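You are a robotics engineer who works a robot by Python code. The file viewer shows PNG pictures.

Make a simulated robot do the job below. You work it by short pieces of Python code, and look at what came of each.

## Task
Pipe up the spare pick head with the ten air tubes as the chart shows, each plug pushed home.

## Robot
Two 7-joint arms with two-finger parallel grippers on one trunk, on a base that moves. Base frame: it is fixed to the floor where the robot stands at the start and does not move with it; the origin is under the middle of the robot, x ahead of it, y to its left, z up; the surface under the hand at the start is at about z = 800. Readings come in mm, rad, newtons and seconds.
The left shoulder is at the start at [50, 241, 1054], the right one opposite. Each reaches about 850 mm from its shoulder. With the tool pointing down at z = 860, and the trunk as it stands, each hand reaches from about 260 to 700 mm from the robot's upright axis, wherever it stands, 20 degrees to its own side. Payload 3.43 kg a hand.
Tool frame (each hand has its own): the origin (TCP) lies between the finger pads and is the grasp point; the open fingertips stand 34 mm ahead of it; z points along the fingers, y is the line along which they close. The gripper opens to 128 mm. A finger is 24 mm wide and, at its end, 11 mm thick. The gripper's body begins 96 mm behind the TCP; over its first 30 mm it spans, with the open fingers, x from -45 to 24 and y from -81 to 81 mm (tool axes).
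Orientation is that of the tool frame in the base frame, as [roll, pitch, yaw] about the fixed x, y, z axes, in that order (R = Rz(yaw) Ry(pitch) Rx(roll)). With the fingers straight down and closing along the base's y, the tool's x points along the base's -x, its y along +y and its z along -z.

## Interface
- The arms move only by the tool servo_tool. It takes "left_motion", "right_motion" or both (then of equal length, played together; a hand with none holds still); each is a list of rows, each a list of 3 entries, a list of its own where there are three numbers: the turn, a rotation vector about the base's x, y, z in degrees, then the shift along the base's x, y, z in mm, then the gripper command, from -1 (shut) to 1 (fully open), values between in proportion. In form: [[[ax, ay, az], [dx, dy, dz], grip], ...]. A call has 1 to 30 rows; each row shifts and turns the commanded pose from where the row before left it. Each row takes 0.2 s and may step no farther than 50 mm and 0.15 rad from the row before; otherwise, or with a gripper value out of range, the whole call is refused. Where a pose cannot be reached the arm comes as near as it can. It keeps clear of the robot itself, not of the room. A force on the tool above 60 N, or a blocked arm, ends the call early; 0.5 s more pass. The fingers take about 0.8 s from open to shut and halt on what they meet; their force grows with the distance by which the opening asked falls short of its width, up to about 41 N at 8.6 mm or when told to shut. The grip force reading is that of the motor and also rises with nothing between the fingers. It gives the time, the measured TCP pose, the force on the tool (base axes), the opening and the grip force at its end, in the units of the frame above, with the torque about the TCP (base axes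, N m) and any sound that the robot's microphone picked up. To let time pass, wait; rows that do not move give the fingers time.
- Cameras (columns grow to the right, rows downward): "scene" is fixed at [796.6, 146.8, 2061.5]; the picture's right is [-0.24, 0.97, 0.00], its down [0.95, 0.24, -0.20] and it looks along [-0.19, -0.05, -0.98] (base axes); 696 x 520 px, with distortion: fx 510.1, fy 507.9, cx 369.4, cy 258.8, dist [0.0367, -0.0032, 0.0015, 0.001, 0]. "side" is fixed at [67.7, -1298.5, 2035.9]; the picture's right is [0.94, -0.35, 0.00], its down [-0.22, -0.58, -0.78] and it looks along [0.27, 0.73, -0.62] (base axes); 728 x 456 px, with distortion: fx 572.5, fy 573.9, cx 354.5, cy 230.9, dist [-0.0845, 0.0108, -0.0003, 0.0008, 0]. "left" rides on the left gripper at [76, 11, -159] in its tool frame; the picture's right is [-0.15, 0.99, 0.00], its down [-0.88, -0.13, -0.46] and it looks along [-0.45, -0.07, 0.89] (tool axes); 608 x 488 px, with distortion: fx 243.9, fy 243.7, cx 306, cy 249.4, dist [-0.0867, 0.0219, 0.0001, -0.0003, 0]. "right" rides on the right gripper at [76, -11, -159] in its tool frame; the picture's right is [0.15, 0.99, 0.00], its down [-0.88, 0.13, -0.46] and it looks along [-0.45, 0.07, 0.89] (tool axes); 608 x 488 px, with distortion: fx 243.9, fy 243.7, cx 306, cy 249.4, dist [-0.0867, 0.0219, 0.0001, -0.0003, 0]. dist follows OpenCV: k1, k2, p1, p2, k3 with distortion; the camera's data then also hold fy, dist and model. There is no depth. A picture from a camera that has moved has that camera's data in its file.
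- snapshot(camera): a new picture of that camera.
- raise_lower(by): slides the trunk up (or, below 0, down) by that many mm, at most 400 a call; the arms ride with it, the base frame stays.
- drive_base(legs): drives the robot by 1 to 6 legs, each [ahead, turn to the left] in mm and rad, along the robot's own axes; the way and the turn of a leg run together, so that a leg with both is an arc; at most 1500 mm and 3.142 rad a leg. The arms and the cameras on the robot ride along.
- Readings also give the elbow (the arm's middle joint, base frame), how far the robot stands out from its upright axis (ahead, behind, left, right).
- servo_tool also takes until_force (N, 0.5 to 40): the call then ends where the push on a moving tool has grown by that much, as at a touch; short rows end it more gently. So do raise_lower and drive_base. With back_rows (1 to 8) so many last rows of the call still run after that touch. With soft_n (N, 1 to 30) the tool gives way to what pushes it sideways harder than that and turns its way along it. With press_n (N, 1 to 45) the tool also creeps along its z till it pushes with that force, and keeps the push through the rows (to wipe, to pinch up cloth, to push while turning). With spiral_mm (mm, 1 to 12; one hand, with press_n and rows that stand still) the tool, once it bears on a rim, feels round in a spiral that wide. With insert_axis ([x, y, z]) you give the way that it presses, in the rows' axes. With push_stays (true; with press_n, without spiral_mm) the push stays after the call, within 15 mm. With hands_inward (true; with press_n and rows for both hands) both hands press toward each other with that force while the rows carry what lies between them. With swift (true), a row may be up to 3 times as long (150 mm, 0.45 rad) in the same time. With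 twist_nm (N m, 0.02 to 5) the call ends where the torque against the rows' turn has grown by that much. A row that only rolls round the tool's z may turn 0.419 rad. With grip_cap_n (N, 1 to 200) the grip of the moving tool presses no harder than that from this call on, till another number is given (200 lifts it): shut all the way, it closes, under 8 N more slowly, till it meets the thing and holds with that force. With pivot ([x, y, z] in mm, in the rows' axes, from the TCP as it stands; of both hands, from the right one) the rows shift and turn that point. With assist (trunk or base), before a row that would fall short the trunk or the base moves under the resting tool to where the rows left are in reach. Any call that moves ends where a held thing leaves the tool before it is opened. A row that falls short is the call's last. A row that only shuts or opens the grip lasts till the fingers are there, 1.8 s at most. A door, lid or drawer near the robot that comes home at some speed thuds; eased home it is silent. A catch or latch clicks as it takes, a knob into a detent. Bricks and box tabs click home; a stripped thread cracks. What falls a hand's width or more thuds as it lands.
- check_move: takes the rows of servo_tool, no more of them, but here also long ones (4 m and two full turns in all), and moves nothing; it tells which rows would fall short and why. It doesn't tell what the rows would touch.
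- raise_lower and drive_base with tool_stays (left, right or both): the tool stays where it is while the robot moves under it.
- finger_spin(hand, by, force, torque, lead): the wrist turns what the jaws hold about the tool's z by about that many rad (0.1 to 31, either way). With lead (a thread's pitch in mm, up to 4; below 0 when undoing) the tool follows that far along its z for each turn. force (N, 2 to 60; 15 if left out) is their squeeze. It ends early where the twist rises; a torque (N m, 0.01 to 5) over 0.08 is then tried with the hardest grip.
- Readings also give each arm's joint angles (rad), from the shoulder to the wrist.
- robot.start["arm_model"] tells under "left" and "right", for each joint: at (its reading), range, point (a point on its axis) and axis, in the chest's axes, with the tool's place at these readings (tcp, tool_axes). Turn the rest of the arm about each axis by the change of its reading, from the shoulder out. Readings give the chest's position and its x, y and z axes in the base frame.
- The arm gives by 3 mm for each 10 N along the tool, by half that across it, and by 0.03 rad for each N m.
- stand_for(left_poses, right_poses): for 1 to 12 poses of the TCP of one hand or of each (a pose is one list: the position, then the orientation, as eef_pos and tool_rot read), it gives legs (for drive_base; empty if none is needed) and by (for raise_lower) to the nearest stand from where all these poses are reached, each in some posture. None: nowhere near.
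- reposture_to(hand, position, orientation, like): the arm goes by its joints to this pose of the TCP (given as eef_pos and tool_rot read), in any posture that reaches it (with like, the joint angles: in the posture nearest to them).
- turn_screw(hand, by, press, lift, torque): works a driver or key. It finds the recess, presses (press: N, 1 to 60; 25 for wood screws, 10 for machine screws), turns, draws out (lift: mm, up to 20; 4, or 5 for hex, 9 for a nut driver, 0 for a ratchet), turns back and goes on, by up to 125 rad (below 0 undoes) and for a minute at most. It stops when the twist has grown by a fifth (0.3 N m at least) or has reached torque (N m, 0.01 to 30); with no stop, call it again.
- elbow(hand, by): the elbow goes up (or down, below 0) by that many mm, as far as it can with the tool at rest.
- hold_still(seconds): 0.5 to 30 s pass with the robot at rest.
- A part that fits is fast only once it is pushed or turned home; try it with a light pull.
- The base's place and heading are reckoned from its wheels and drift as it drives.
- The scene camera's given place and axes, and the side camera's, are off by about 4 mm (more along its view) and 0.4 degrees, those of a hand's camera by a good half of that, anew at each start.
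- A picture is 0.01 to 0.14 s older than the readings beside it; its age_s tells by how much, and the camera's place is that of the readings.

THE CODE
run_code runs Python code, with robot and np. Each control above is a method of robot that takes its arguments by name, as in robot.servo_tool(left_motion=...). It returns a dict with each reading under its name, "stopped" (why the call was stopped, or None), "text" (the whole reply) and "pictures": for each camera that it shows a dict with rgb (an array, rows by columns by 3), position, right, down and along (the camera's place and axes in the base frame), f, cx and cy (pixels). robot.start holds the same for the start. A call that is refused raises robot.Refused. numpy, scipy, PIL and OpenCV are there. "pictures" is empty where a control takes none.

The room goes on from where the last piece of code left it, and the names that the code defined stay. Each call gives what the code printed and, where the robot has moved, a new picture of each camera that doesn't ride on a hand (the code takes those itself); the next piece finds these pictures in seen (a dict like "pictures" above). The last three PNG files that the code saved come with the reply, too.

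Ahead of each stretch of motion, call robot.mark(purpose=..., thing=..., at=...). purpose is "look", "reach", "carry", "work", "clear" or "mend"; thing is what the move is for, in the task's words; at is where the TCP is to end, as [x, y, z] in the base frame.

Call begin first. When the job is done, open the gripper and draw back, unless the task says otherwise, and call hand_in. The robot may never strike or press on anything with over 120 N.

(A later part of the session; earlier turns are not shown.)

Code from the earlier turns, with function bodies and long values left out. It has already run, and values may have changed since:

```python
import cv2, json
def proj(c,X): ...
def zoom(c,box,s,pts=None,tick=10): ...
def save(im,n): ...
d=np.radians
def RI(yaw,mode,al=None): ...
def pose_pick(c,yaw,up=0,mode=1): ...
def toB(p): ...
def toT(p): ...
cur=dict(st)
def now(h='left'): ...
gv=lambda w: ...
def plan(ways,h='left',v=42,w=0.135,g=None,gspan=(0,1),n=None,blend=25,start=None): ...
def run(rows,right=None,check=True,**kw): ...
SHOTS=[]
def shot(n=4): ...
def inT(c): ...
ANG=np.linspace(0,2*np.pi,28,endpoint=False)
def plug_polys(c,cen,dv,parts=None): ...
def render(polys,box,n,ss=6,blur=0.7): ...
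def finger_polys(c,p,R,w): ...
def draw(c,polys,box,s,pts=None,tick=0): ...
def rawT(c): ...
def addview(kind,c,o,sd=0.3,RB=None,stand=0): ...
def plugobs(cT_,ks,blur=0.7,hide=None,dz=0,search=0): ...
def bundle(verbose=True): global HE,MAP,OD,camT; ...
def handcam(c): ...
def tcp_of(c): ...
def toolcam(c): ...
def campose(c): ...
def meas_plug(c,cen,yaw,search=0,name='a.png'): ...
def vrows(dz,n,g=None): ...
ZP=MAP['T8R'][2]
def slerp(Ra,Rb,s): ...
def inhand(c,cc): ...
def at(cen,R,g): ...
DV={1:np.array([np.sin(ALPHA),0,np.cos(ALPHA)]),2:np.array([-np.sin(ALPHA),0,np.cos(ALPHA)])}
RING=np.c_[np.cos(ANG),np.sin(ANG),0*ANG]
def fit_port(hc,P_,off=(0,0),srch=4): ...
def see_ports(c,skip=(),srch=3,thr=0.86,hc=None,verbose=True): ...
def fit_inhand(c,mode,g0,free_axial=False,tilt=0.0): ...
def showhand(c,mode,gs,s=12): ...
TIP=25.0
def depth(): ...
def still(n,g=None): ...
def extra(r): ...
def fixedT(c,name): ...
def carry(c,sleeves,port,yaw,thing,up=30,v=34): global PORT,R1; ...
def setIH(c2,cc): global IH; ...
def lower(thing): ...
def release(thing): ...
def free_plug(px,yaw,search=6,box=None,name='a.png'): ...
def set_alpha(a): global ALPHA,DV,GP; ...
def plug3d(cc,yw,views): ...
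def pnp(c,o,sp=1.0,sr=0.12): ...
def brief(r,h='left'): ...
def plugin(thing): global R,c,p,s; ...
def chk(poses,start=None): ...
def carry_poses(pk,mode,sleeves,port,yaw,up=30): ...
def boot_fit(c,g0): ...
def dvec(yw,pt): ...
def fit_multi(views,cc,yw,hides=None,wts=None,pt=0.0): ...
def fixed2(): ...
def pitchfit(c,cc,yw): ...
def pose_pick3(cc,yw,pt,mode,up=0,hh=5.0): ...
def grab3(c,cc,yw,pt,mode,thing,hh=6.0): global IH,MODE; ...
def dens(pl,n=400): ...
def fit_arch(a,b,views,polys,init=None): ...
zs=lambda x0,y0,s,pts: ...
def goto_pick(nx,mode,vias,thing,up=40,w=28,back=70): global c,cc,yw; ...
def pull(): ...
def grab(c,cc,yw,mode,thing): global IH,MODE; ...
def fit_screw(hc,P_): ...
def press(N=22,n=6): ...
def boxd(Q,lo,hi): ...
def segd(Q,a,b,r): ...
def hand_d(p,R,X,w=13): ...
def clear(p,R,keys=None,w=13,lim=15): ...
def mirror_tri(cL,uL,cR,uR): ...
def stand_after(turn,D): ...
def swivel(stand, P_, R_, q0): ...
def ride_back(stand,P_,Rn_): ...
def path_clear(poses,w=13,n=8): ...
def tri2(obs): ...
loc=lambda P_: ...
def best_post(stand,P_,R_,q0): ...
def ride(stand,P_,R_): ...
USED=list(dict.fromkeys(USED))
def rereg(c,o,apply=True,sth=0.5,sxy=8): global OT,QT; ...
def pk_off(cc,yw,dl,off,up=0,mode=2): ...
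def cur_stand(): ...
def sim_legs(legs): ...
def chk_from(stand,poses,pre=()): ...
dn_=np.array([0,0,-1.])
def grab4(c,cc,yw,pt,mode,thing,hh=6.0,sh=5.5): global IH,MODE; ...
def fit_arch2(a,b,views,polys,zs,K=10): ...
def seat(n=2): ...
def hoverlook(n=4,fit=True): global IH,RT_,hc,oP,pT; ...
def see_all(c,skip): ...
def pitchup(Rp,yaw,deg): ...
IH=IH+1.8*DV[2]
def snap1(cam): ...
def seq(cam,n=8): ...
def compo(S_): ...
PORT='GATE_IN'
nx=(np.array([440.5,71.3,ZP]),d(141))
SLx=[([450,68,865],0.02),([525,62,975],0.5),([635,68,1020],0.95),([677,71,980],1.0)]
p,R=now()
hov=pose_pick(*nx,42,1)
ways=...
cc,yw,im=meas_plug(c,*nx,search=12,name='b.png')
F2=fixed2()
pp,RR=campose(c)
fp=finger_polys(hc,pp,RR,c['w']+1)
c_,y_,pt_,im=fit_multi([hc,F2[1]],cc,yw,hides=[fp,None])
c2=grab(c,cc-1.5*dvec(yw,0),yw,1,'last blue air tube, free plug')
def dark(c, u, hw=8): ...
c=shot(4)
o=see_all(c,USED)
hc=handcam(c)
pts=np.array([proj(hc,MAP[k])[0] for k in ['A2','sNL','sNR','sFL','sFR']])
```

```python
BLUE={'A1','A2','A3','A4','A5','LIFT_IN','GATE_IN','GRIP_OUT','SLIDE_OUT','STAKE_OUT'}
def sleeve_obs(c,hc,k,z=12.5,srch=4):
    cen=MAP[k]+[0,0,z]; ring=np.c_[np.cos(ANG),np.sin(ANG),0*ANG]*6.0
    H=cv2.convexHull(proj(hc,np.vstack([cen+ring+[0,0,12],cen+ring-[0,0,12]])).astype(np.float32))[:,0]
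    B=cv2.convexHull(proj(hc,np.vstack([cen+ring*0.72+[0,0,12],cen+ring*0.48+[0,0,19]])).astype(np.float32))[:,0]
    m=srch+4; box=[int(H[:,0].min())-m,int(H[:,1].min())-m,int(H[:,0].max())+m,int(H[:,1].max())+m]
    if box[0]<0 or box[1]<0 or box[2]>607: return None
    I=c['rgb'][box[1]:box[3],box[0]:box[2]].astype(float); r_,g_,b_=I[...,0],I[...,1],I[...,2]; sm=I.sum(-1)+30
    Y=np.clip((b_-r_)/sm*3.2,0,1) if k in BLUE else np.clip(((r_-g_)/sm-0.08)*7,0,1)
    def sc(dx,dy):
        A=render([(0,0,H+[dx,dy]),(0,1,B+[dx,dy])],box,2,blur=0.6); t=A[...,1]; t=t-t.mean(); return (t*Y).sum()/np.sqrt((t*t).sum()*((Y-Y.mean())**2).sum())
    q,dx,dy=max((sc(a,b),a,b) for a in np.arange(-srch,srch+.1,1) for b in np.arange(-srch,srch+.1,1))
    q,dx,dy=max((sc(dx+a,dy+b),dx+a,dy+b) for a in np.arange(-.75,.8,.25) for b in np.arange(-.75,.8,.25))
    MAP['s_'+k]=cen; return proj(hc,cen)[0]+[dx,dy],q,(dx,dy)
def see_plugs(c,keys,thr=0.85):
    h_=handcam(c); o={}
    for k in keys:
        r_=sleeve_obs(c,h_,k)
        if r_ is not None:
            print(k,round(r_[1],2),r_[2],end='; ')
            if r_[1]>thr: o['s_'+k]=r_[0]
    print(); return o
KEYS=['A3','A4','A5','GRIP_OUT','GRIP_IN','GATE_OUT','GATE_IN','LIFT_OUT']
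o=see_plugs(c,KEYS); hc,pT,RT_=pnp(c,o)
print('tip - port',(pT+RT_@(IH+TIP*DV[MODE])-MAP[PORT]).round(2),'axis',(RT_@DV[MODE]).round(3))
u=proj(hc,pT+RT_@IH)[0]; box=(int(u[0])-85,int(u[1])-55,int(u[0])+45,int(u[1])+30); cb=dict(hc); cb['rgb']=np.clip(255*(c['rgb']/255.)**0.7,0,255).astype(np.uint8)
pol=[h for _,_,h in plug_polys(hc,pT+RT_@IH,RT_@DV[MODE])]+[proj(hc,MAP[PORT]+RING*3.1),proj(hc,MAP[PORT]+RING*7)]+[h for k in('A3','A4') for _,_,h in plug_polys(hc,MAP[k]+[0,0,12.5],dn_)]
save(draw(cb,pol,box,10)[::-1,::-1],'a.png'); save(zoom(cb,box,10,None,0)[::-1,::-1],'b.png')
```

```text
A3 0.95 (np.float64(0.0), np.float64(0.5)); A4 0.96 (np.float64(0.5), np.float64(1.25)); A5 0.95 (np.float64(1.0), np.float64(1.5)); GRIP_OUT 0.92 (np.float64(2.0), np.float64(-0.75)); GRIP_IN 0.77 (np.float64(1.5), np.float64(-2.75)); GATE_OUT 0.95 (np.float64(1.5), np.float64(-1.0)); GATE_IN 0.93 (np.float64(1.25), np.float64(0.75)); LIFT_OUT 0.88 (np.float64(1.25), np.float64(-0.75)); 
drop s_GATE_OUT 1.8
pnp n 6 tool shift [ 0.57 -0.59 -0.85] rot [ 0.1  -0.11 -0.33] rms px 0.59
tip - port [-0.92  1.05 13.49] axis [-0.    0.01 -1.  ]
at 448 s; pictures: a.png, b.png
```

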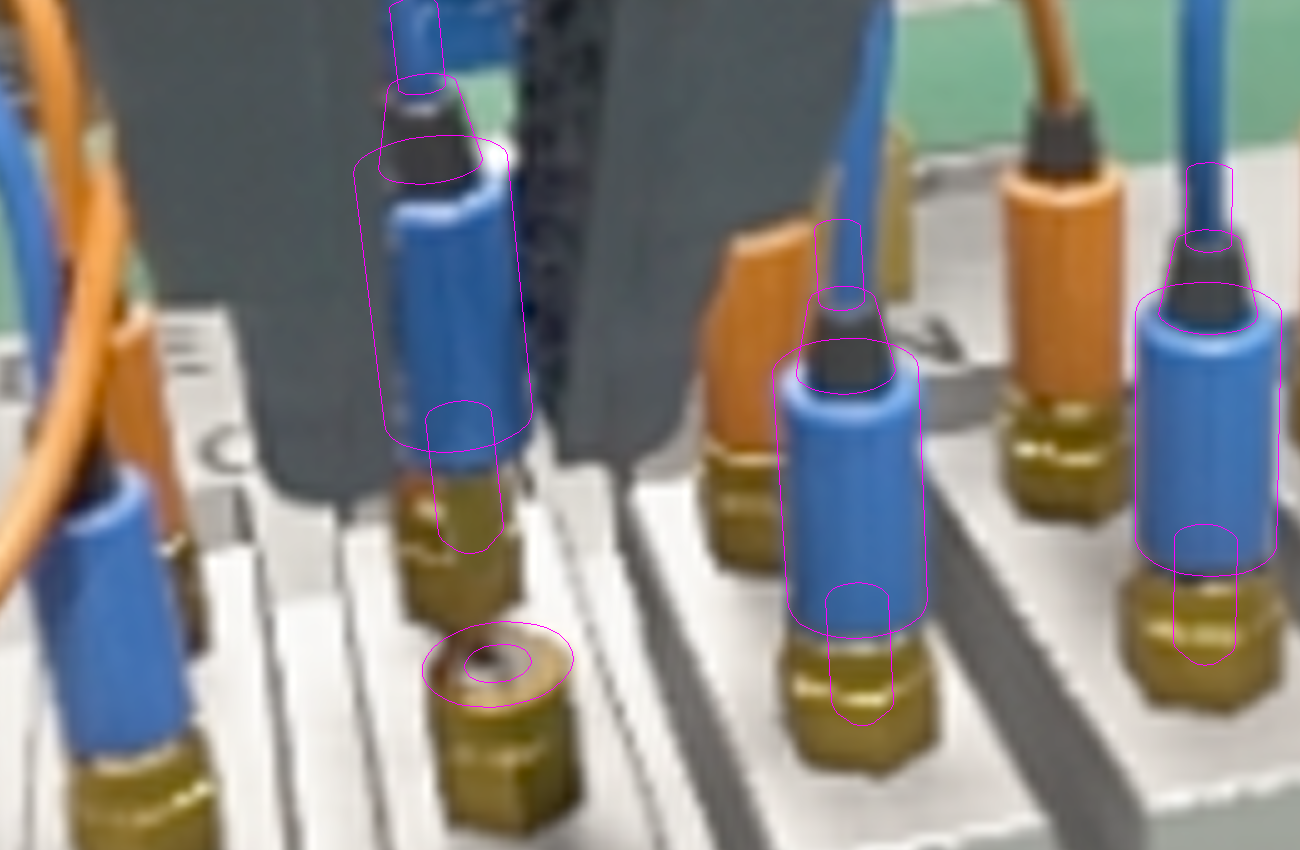

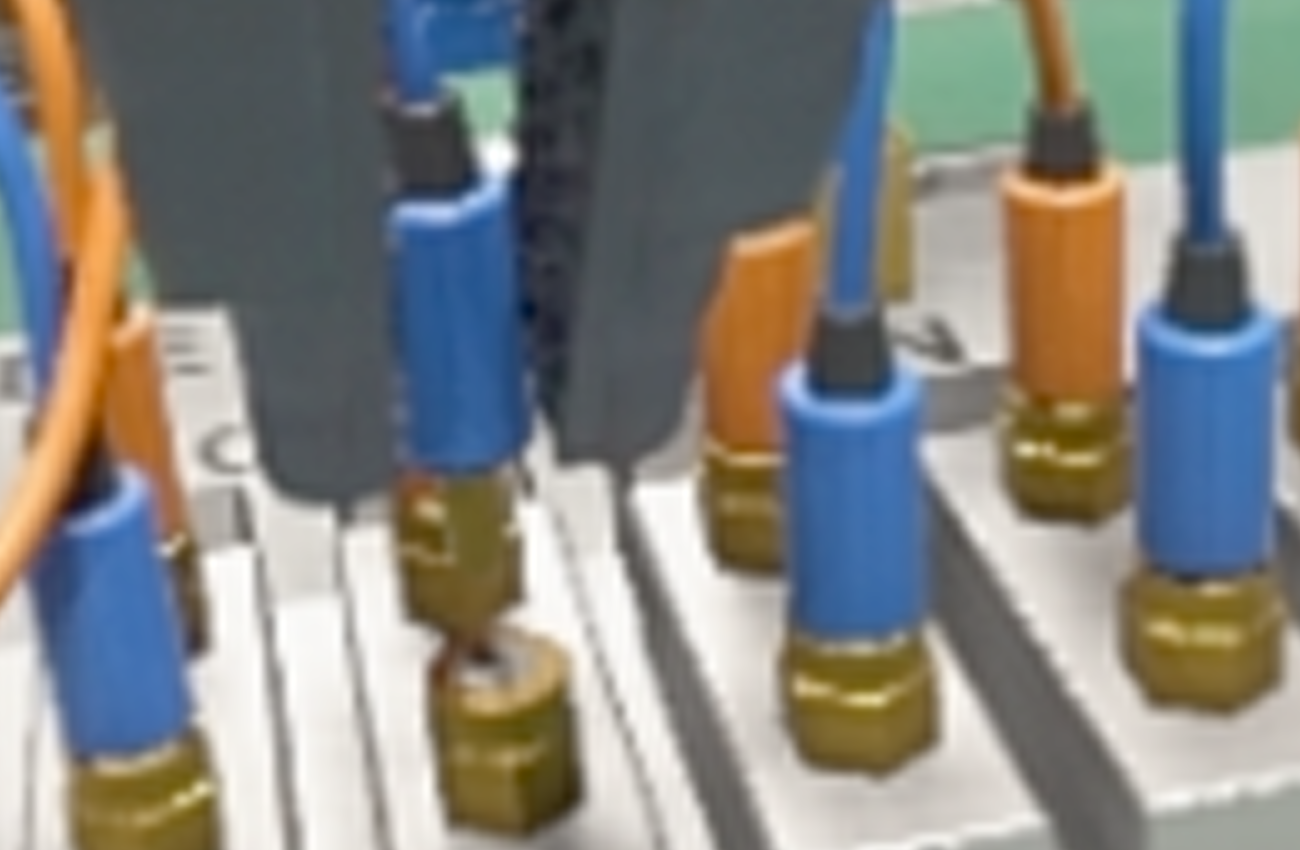

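```python
IH=IH+1.4*DV[1]
def seat(n=2):
    c=shot(n); o=see_plugs(c,['A3','A4','A5','GRIP_OUT','GATE_IN','LIFT_OUT']); hc_,p,R=pnp(c,o); s=p+R@IH-MAP[PORT]; print('sleeve - port',s.round(2)); return s,p,R,c
ok=plugin('last blue air tube, plug in valve 2 A'); print(ok)
c=shot(6); cb=dict(c); cb['rgb']=np.clip(255*(c['rgb']/255.)**0.75,0,255).astype(np.uint8)
save(zoom(cb,(170,170,360,275),7.5,None,0)[::-1,::-1],'b.png'); save(zoom(c,(0,0,608,380),2,None,0)[::-1,::-1],'a.png')
```

```text
stop: stopped in row 9 (left hand): the force on the tool changed by as much | T [656.4  70.2 899.3] F [-0.2  2.5  1. ] w 11.7 q [ 1.65  1.02 -2.15  1.96  0.6  -1.21  1.89] elb [ 471.  332. 1217.] t 450.5 {'stops so far': 2}
A3 0.97 (np.float64(0.75), np.float64(2.0)); A4 0.98 (np.float64(1.25), np.float64(3.0)); A5 0.96 (np.float64(1.75), np.float64(2.75)); GRIP_OUT 0.96 (np.float64(1.5), np.float64(0.75)); GATE_IN 0.95 (np.float64(2.5), np.float64(2.0)); LIFT_OUT 0.92 (np.float64(0.75), np.float64(0.25)); 
drop s_A4 0.9
pnp n 5 tool shift [-0.82 -0.71 -1.36] rot [ 0.12 -0.05 -0.27] rms px 0.51
sleeve - port [ 1.04  0.29 18.23]
stop:  | T [655.9  70.8 892.3] F [-4.   6.6 21.1] w 11.7 q [ 1.61  1.01 -2.14  1.95  0.56 -1.2   1.92] elb [ 469.  329. 1213.] t 452.0 {'left_mean force': [-4.37, 3.55, 13.38], 'heard': 'snap', 'stops so far': 2}
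A3 0.93 (np.float64(0.75), np.float64(1.5)); A4 0.97 (np.float64(1.75), np.float64(2.5)); A5 0.95 (np.float64(2.5), np.float64(2.25)); GRIP_OUT 0.96 (np.float64(1.25), np.float64(0.25)); GATE_IN 0.95 (np.float64(4.5), np.float64(1.5)); LIFT_OUT 0.93 (np.float64(1.0), np.float64(-0.25)); 
drop s_A4 0.9
pnp n 5 tool shift [-1.47 -0.8  -0.63] rot [ 0.1  -0.06 -0.41] rms px 0.58
sleeve - port [ 0.84  0.13 12.16]
stop:  | T [656.5  69.9 891.6] F [0.2 3.3 2.7] w 11.7 q [ 1.62  1.02 -2.13  1.95  0.58 -1.2   1.9 ] elb [ 469.  329. 1214.] t 452.8 {'stops so far': 2}
stop:  | T [656.9  69.9 892.1] F [ 0.6  3.2 -3.8] w 11.7 q [ 1.62  1.02 -2.13  1.95  0.6  -1.19  1.88] elb [ 470.  328. 1213.] t 454.2 {'left_mean force': [0.18, 1.92, -4.44], 'stops so far': 2}
A3 0.92 (np.float64(-1.5), np.float64(0.0)); A4 0.97 (np.float64(-0.75), np.float64(1.0)); A5 0.95 (np.float64(0.0), np.float64(1.0)); GRIP_OUT 0.94 (np.float64(-1.25), np.float64(-1.0)); GATE_IN 0.95 (np.float64(1.25), np.float64(0.5)); LIFT_OUT 0.93 (np.float64(-0.75), np.float64(-0.75)); 
pnp n 6 tool shift [-0.68  1.09  0.47] rot [ 0.14 -0.08 -0.24] rms px 0.54
sleeve - port [ 1.42  0.15 12.27]
heard snap pull -3.8 collet 18.2 pressed 12.2 pulled 12.3
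True
at 454 s; pictures: scene, side, b.png, a.png
```

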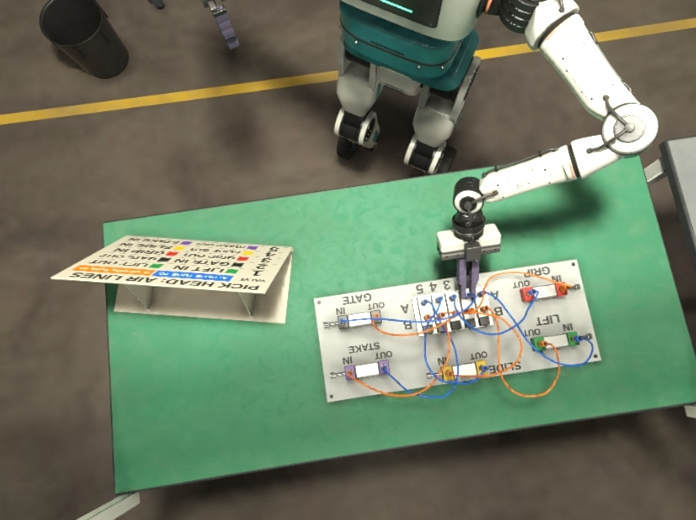

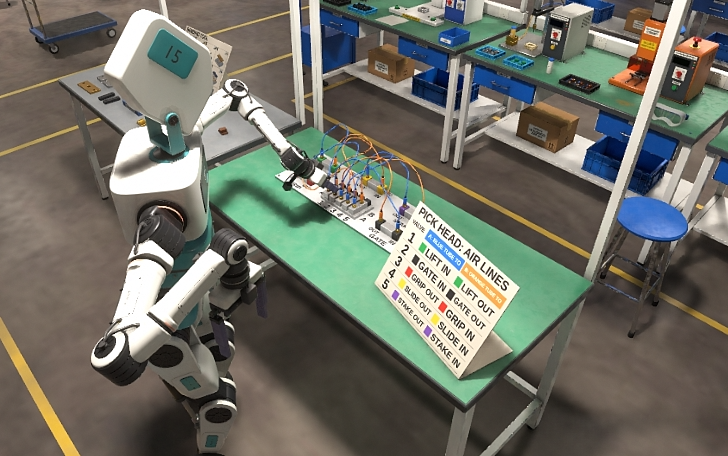

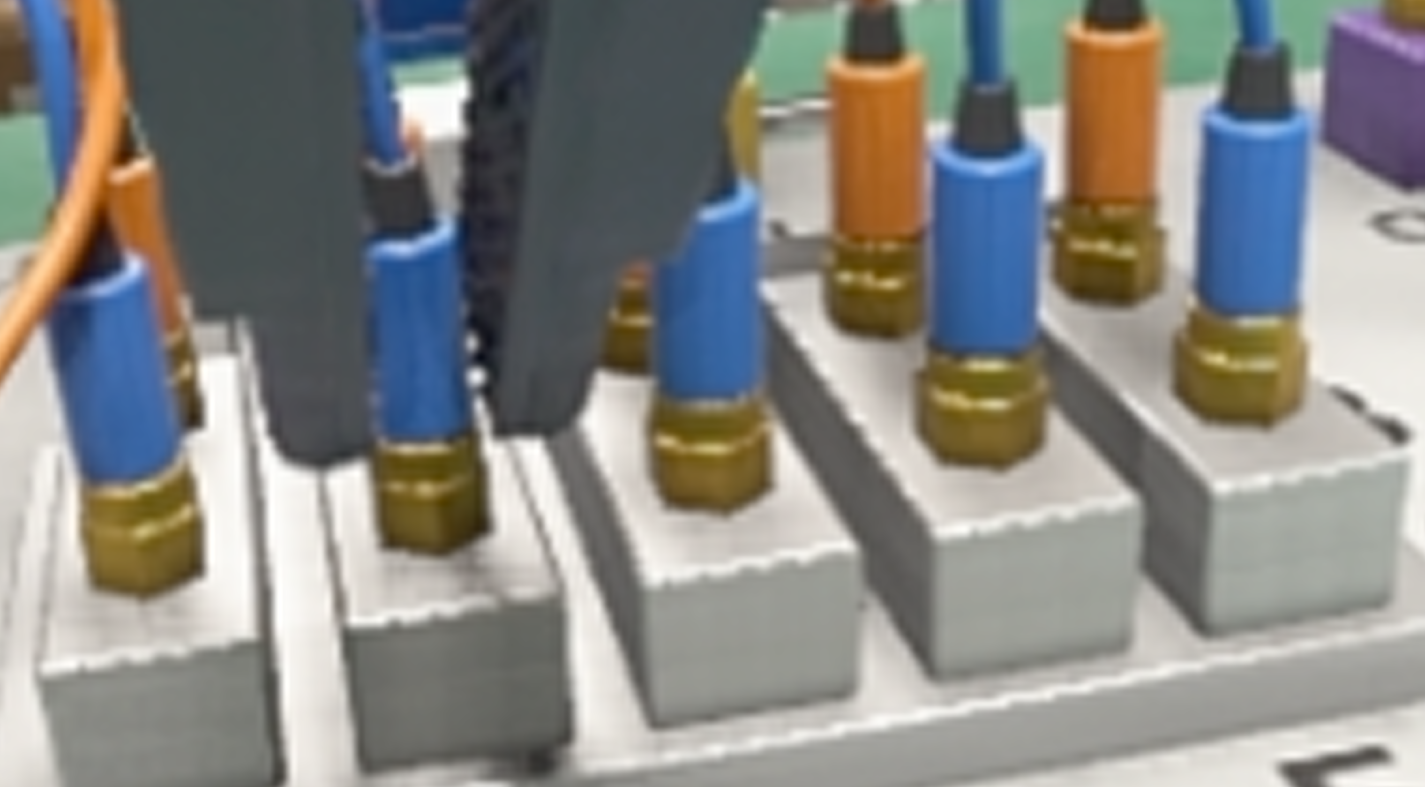

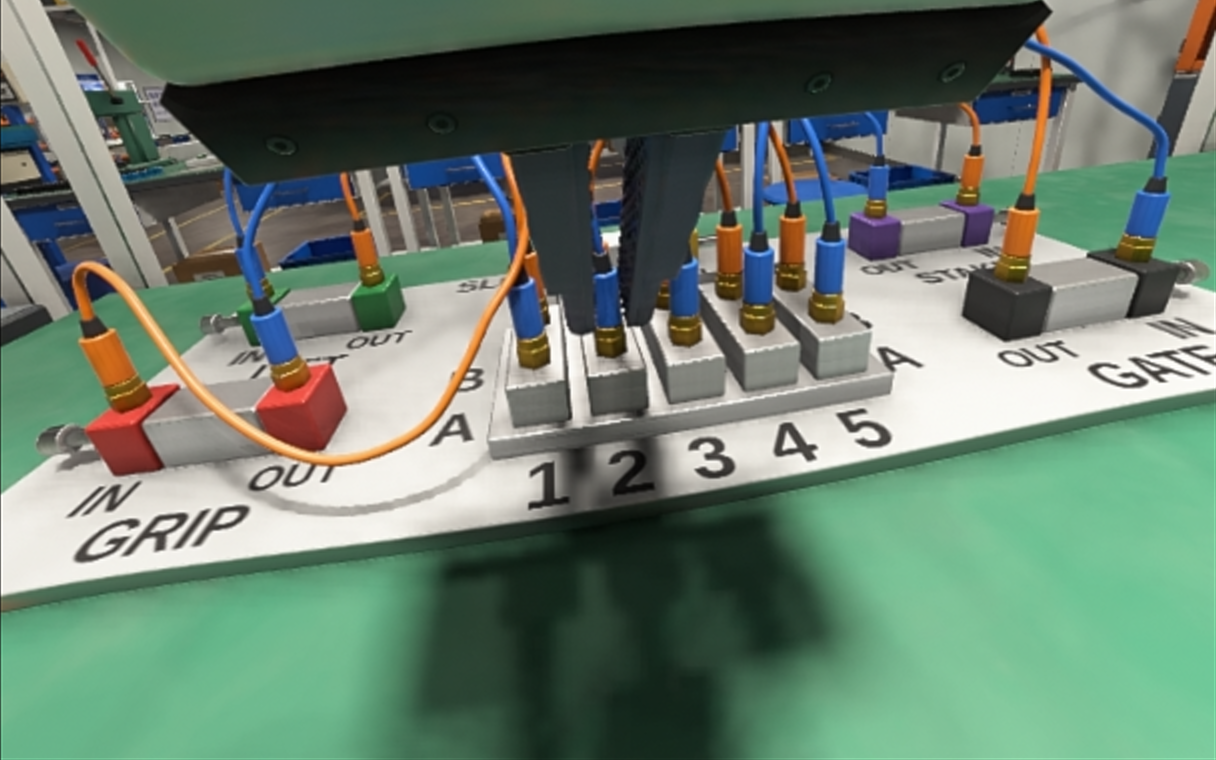

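```python
for i in range(len(SHOTS)-95,len(SHOTS)):
    s_=SHOTS[i]; print(i,toT(s_['tcpB']).round().astype(int).tolist(),s_['w'],'M1' if s_['RB'][2,0]<-0.3 and s_['RB'][2,2]<-0.5 else '',end=' | ')
```

```text
65 [655, -30, 898] 10.9 M1 | 66 [654, -31, 891] 10.9 M1 | 67 [656, -31, 892] 10.9 M1 | 68 [870, 182, 1099] 28.2 M1 | 69 [888, 125, 1100] 28.2 M1 | 70 [948, 118, 873] 30.0 M1 | 71 [946, 118, 831] 30.0 M1 | 72 [947, 119, 830] 11.0 M1 | 73 [867, 55, 910] 11.0  | 74 [860, 53, 900] 11.0  | 75 [862, 53, 898] 11.1  | 76 [863, 54, 892] 11.1  | 77 [863, 54, 887] 11.1  | 78 [862, 55, 889] 11.1  | 79 [950, -293, 886] 28.3 M1 | 80 [951, -284, 835] 28.2 M1 | 81 [952, -284, 833] 11.6 M1 | 82 [825, -209, 1092] 11.6  | 83 [696, 87, 1092] 11.6  | 84 [653, 1, 907] 11.6  | 85 [654, 3, 889] 11.6  | 86 [654, 3, 885] 11.6  | 87 [653, 4, 885] 11.6  | 88 [653, 4, 885] 11.6  | 89 [652, 4, 884] 11.6  | 90 [653, 4, 886] 18.5  | 91 [653, 6, 887] 11.2  | 92 [652, 3, 885] 11.2  | 93 [654, 6, 886] 11.1  | 94 [654, 7, 886] 11.1  | 95 [439, 456, 872] 27.6  | 96 [441, 455, 834] 27.6  | 97 [440, 455, 831] 11.7  | 98 [670, 311, 918] 11.6 M1 | 99 [671, 308, 894] 11.6 M1 | 100 [670, 308, 886] 11.6 M1 | 101 [672, 308, 886] 11.6 M1 | 102 [460, 40, 880] 27.5 M1 | 103 [464, 36, 834] 27.5 M1 | 104 [466, 36, 831] 11.4 M1 | 105 [694, 36, 918] 11.4  | 106 [694, 36, 918] 11.4  | 107 [694, 38, 914] 11.4  | 108 [693, 38, 901] 11.4  | 109 [692, 38, 895] 11.4  | 110 [693, 38, 894] 11.4  | 111 [411, 360, 873] 28.4  | 112 [406, 363, 832] 28.4  | 113 [406, 363, 832] 11.4  | 114 [693, 71, 915] 11.3 M1 | 115 [692, 71, 896] 11.6 M1 | 116 [694, 72, 889] 11.6 M1 | 117 [692, 71, 891] 11.6 M1 | 118 [424, -125, 880] 28.6 M1 | 119 [422, -125, 834] 28.6 M1 | 120 [423, -125, 833] 11.2 M1 | 121 [667, -154, 916] 11.2  | 122 [671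, -152, 894] 11.2  | 123 [671, -152, 887] 11.3  | 124 [672, -151, 887] 11.2  | 125 [375, 260, 872] 28.3  | 126 [376, 258, 831] 28.3  | 127 [377, 259, 831] 11.1  | 128 [671, 227, 913] 11.2 M1 | 129 [671, 227, 894] 11.5 M1 | 130 [670, 227, 888] 11.5 M1 | 131 [671, 227, 887] 11.5 M1 | 132 [467, -54, 880] 28.2 M1 | 133 [467, -56, 833] 28.2 M1 | 134 [467, -56, 833] 11.1 M1 | 135 [657, 37, 920] 11.0  | 136 [657, 37, 920] 11.0  | 137 [657, 37, 920] 11.0  | 138 [654, 36, 896] 11.3  | 139 [652, 38, 891] 11.3  | 140 [655, 38, 892] 11.3  | 141 [777, -416, 1133] 28.4 M1 | 142 [905, -427, 881] 28.4 M1 | 143 [906, -424, 832] 28.4 M1 | 144 [906, -424, 832] 11.5 M1 | 145 [580, 163, 1403] 11.5  | 146 [670, -221, 916] 11.5  | 147 [670, -221, 916] 11.5  | 148 [670, -221, 916] 11.5  | 149 [672, -223, 892] 11.5  | 150 [672, -223, 886] 11.5  | 151 [672, -223, 886] 11.5  | 152 [453, 59, 876] 28.5  | 153 [456, 55, 834] 28.5  | 154 [456, 54, 831] 11.0  | 155 [656, 72, 918] 11.7 M1 | 156 [656, 70, 899] 11.7 M1 | 157 [656, 71, 892] 11.7 M1 | 158 [657, 70, 892] 11.7 M1 | 159 [657, 70, 892] 11.7 M1 |
at 454 s; pictures: none, as the robot has not moved
```

```python
def crop(i,k,hw=22,size=330,dz=6):
    s_=SHOTS[i]; h_=handcam(s_); P_=MAP[k]+[0,0,dz]; u=proj(h_,P_)[0]; sc=np.linalg.norm(proj(h_,P_+[0,0,1])[0]-u); up=proj(h_,P_+[0,0,10])[0]-u
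    mm=h_['f']/((P_-h_['position'])@h_['along']); ang=np.degrees(np.arctan2(up[0],-up[1])); z=size/(2*hw*mm)
    M=cv2.getRotationMatrix2D((float(u[0]),float(u[1])),ang,z); M[:,2]+=np.array([size/2,size/2])-u
    im=cv2.warpAffine(np.clip(255*(s_['rgb']/255.)**0.75,0,255).astype(np.uint8),M,(size,size),flags=cv2.INTER_CUBIC)
    cv2.putText(im,'%s #%d %.2f'%(k,i,sc),(4,16),0,0.5,(255,0,255),1); return im
r1=[crop(114,'B3'),crop(114,'B4'),crop(114,'B5'),crop(128,'B1',26)]
r2=[crop(128,'B2',26),crop(72,'LIFT_OUT',26),crop(72,'LIFT_IN',26),crop(80,'STAKE_IN',26)]
r3=[crop(159,'STAKE_OUT',26),crop(151,'STAKE_OUT',26),crop(151,'SLIDE_IN',26),crop(151,'SLIDE_OUT',26)]
r4=[crop(159,'GRIP_IN'),crop(159,'GRIP_OUT'),crop(159,'GATE_OUT'),crop(159,'GATE_IN')]
save(np.vstack([np.hstack(r1),np.hstack(r2)]),'a.png'); save(np.vstack([np.hstack(r3),np.hstack(r4)]),'b.png')
```

```text
at 454 s; pictures: a.png, b.png
```

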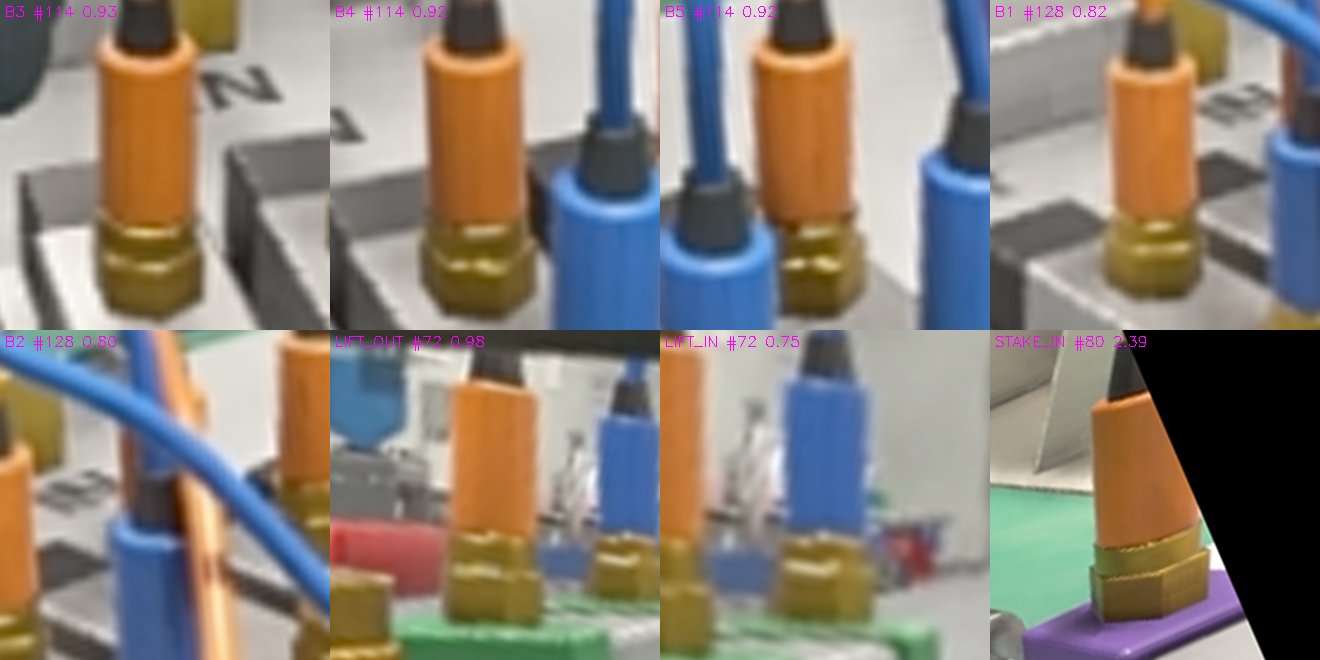

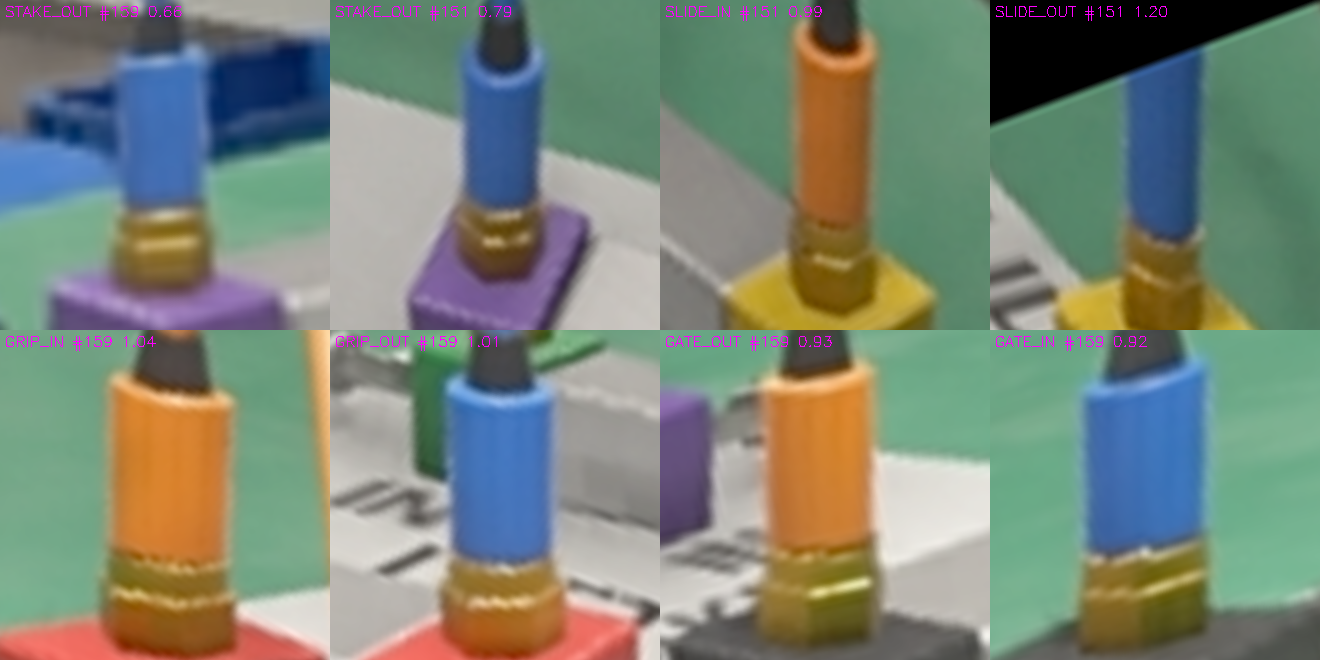

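```python
r1=[crop(159,k,14,280,0) for k in ('A1','A2','A3','A4','A5')]; r2=[crop(155,'A3',14,280,0),crop(155,'A4',14,280,0),crop(155,'A5',14,280,0),crop(117,'B2',14,280,0),crop(159,'GATE_IN',14,280,0)]
save(np.vstack([np.hstack(r1),np.hstack(r2)]),'a.png')
```

```text
at 454 s; pictures: a.png
```

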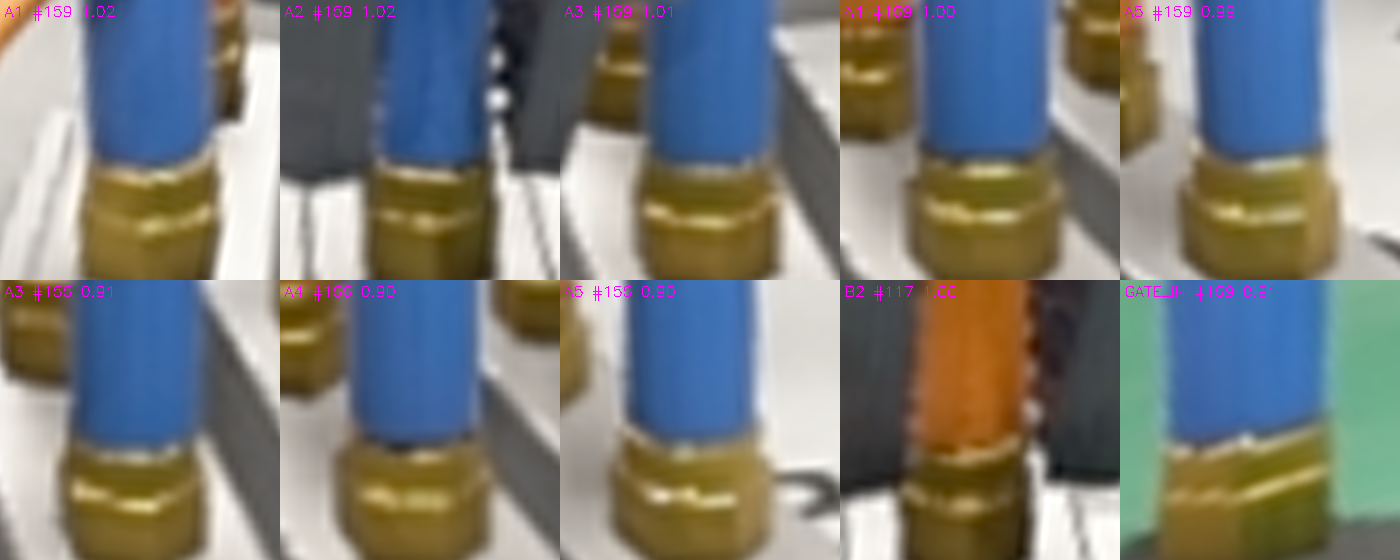

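```python
release('last blue air tube, plug in valve 2 A')
c=shot(3); o=see_plugs(c,['A3','A5','GRIP_OUT','GATE_IN','LIFT_OUT']); hc,pT,RT_=pnp(c,o)
PORT='A4'; R1=RI(0,1); dl=MAP['A4']-MAP['A2']+[0,0,0.6]; s_=pT+RT_@IH-MAP['A2']; print('now rel A2',s_.round(2))
tgt=(at(MAP['A4']+[0.9,0.1,13.3],R1,IH)[0],R1); bk=-R1[:,2]
robot.mark(purpose='reach',thing='third blue air tube, plug in valve 4 A',at=toB(tgt[0]).tolist())
ways=[(pT+48*bk,RT_),(tgt[0]+48*bk,R1),(tgt[0]+22*bk,R1)]
r=run(plan(ways,v=24,blend=9,start=(pT,RT_)))
c=shot(3); o=see_plugs(c,['A1','A2','A3','A5','GRIP_OUT','GATE_IN','GATE_OUT']); hc,pT,RT_=pnp(c,o); print('to go',(tgt[0]-pT).round(1),(22*R1[:,2]).round(1))
save(zoom(c,(0,0,608,380),2,None,0)[::-1,::-1],'a.png')
```

```text
stop:  | T [657.   70.  893.3] F [-0.2  0.2  1. ] w 21.4 q [ 1.62  1.02 -2.13  1.94  0.6  -1.19  1.88] elb [ 469.  331. 1213.] t 455.9 {'left_mean force': [-0.44, 0.28, -0.42], 'stops so far': 2}
A3 0.84 (np.float64(-1.5), np.float64(-0.75)); A5 0.95 (np.float64(0.0), np.float64(1.0)); GRIP_OUT 0.94 (np.float64(-1.25), np.float64(-1.0)); GATE_IN 0.94 (np.float64(1.5), np.float64(0.5)); LIFT_OUT 0.92 (np.float64(-1.0), np.float64(-0.75)); 
pnp n 4 tool shift [-0.95  0.65  0.7 ] rot [ 0.16 -0.06 -0.16] rms px 0.5
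now rel A2 [ 1.44 -0.66 12.9 ]
stop:  | T [642.4   3.6 908.8] F [-0.5  0.3  0.6] w 21.4 q [ 1.6   0.84 -2.04  1.9   0.66 -1.3   1.93] elb [ 485.  280. 1214.] t 457.7 {'stops so far': 2}
A1 0.97 (np.float64(0.5), np.float64(0.0)); A2 0.95 (np.float64(0.0), np.float64(0.5)); A3 0.96 (np.float64(-0.25), np.float64(0.25)); A5 0.9 (np.float64(0.25), np.float64(0.5)); GRIP_OUT 0.91 (np.float64(0.25), np.float64(-1.25)); GATE_IN 0.93 (np.float64(1.25), np.float64(0.75)); GATE_OUT 0.95 (np.float64(1.0), np.float64(-1.0)); 
drop s_GATE_OUT 1.6
pnp n 6 tool shift [-0.54  0.03 -0.1 ] rot [ 0.09 -0.   -0.24] rms px 0.44
to go [ 15.6  -0.4 -15.1] [ 14.7   0.  -16.3]
at 458 s; pictures: scene, side, a.png
```

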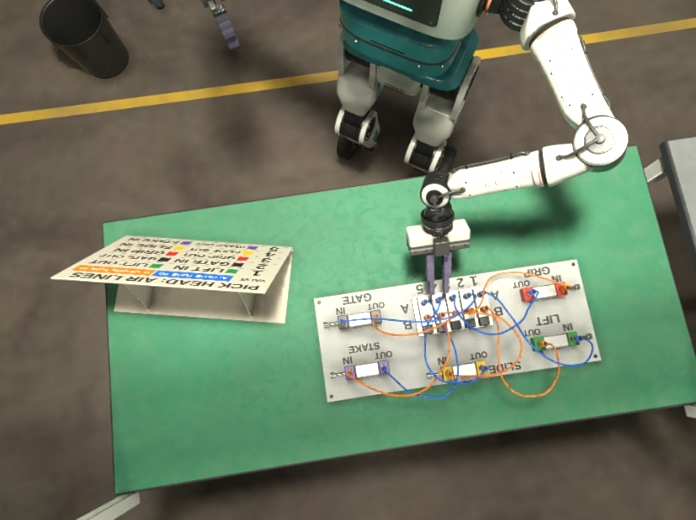

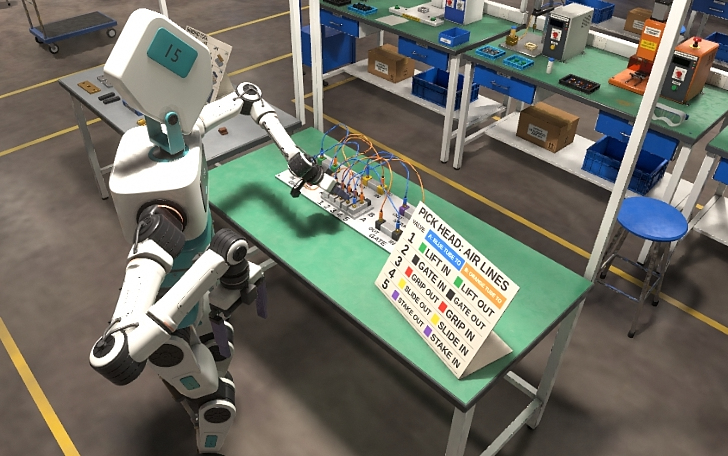

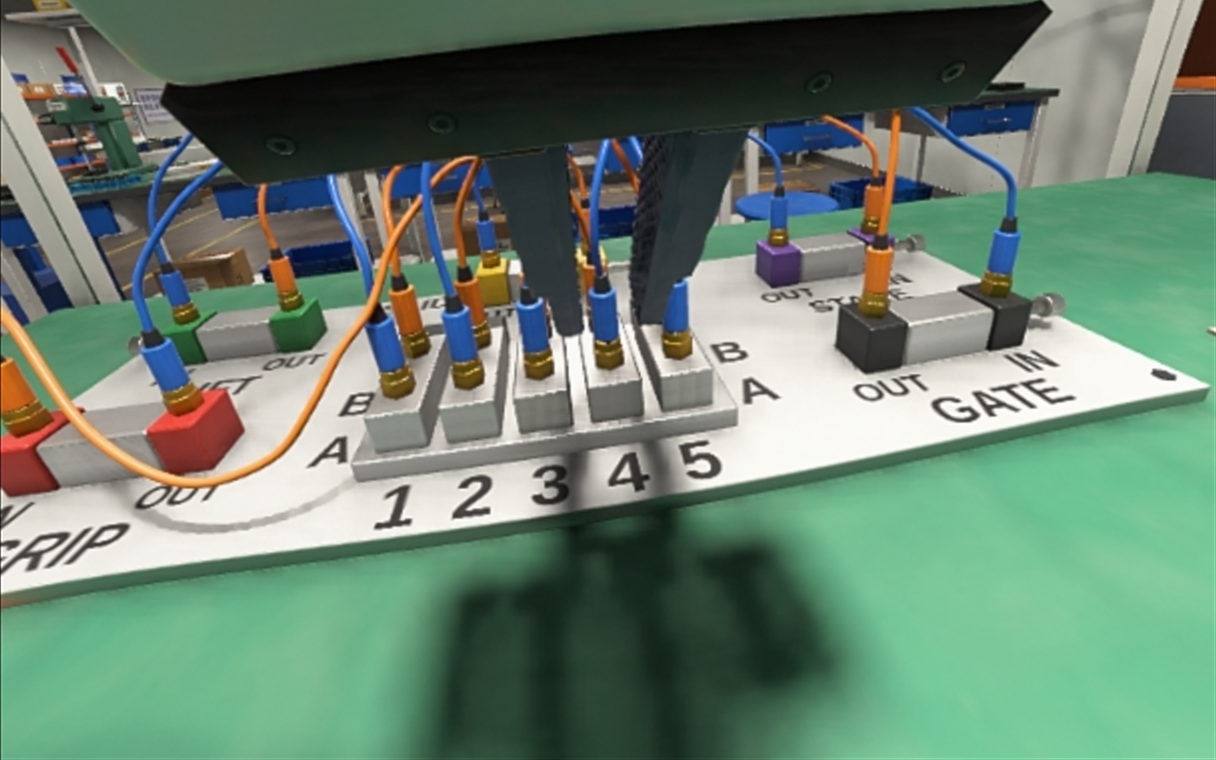

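```python
rows=plan([tgt],v=9,start=(pT,RT_))+[[[0,0,0],[0,0,0],-1]]
r=run(rows); assert 9.5<r['left_grip_width']<12.5
def seat(n=3):
    c=shot(n); o=see_plugs(c,['A1','A2','GRIP_OUT','GATE_IN','LIFT_OUT','STAKE_OUT']); hc_,p,R=pnp(c,o); s=p+R@IH-MAP[PORT]; print('sleeve - port',s.round(2)); return s,p,R,c
s0_=seat()[0]
robot.mark(purpose='work',thing='third blue air tube, plug in valve 4 A',at=toB(now()[0]).tolist())
r=press(22,6); print(r.get('heard')); s1,p,R,c=seat(); i_=len(SHOTS)-1
save(np.hstack([crop(i_-1,'A4',14,280,0)]+[crop(i_,k,14,280,0) for k in ('A4','A2','A3','A5')]),'a.png')
```

```text
stop:  | T [655.3   1.  896. ] F [0.4 1.6 0.7] w 11.3 q [ 1.61  0.81 -2.09  1.82  0.68 -1.24  1.93] elb [ 490.  265. 1212.] t 459.3 {'stops so far': 2}
A1 0.98 (np.float64(2.25), np.float64(0.75)); A2 0.96 (np.float64(2.0), np.float64(1.25)); GRIP_OUT 0.93 (np.float64(2.0), np.float64(-0.75)); GATE_IN 0.95 (np.float64(3.5), np.float64(0.75)); LIFT_OUT 0.93 (np.float64(1.0), np.float64(-0.75)); STAKE_OUT 0.59 (np.float64(2.25), np.float64(0.75)); 
pnp n 5 tool shift [-1.28 -1.87 -0.34] rot [ 0.06 -0.11 -0.25] rms px 0.63
sleeve - port [ 0.97 -1.27 15.22]
stop:  | T [655.8   2.1 894.6] F [-3.8  5.5 20.9] w 11.2 q [ 1.59  0.79 -2.09  1.82  0.65 -1.26  1.96] elb [ 491.  262. 1208.] t 460.7 {'left_mean force': [-4.39, 2.55, 16.04], 'stops so far': 2}
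None
A1 0.98 (np.float64(0.5), np.float64(0.5)); A2 0.96 (np.float64(0.0), np.float64(0.75)); GRIP_OUT 0.93 (np.float64(1.25), np.float64(-0.75)); GATE_IN 0.94 (np.float64(1.0), np.float64(0.5)); LIFT_OUT 0.93 (np.float64(0.25), np.float64(-0.75)); STAKE_OUT 0.63 (np.float64(0.5), np.float64(0.75)); 
pnp n 5 tool shift [-0.14 -0.1  -0.37] rot [ 0.04 -0.13 -0.21] rms px 0.52
sleeve - port [ 1.03 -0.44 14.41]
at 461 s; pictures: scene, side, a.png
```

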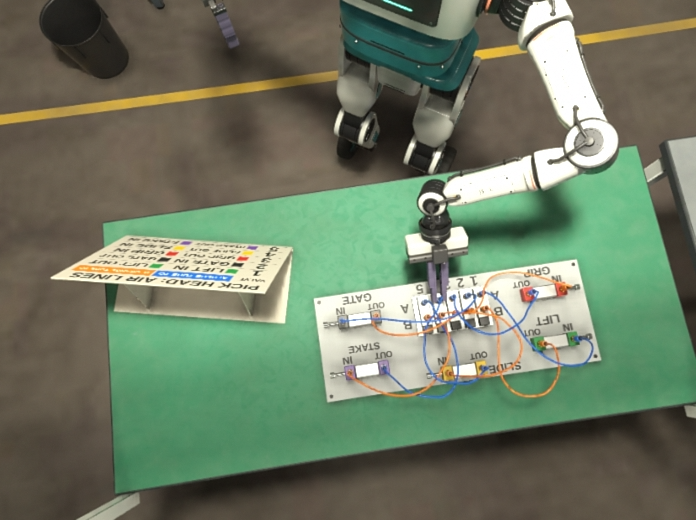

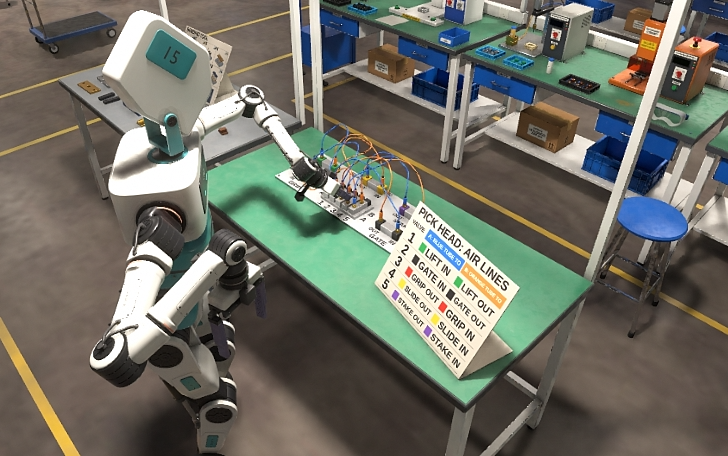

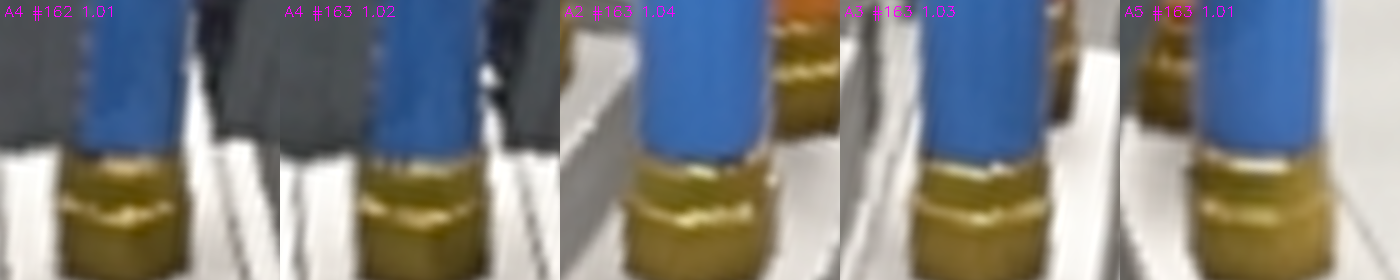

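```python
p,R=now(); fin=np.array([500,20,1010.]); robot.mark(purpose='clear',thing='third blue air tube, plug in valve 4 A',at=toB(fin).tolist())
Fz=cur['left_contact_force'][2]
r=run(vrows(Fz/2.3,2)+[[[0,0,0],[0,0,0],gv(21)]],check=False)
p,R=now(); r=run(plan([(p-70*R[:,2],R),(fin,R)],g=1.0,gspan=(0.5,1.0)))
c=shot(6); save(zoom(c,(0,0,608,380),2.2,None,0)[::-1,::-1],'a.png')
F2=fixed2(); save(zoom(F2[0],(300,240,620,420),4.2,None,0)[::-1,::-1],'b.png'); save(zoom(F2[1],(270,110,440,255),8,None,0),'c.png')
```

```text
stop:  | T [657.1   0.6 891. ] F [-0.1 -1.6  0.2] w 21.1 q [ 1.59  0.8  -2.08  1.82  0.67 -1.24  1.93] elb [ 487.  265. 1207.] t 461.9 {'stops so far': 2}
stop:  | T [ 501.2   21.5 1012.1] F [-0.2 -0.6  0.4] w 128.0 q [ 1.8   0.84 -1.93  2.43  0.92 -1.75  2.16] elb [ 480.  278. 1259.] t 463.6 {'stops so far': 2}
at 464 s; pictures: scene, side, a.png, b.png, c.png
```

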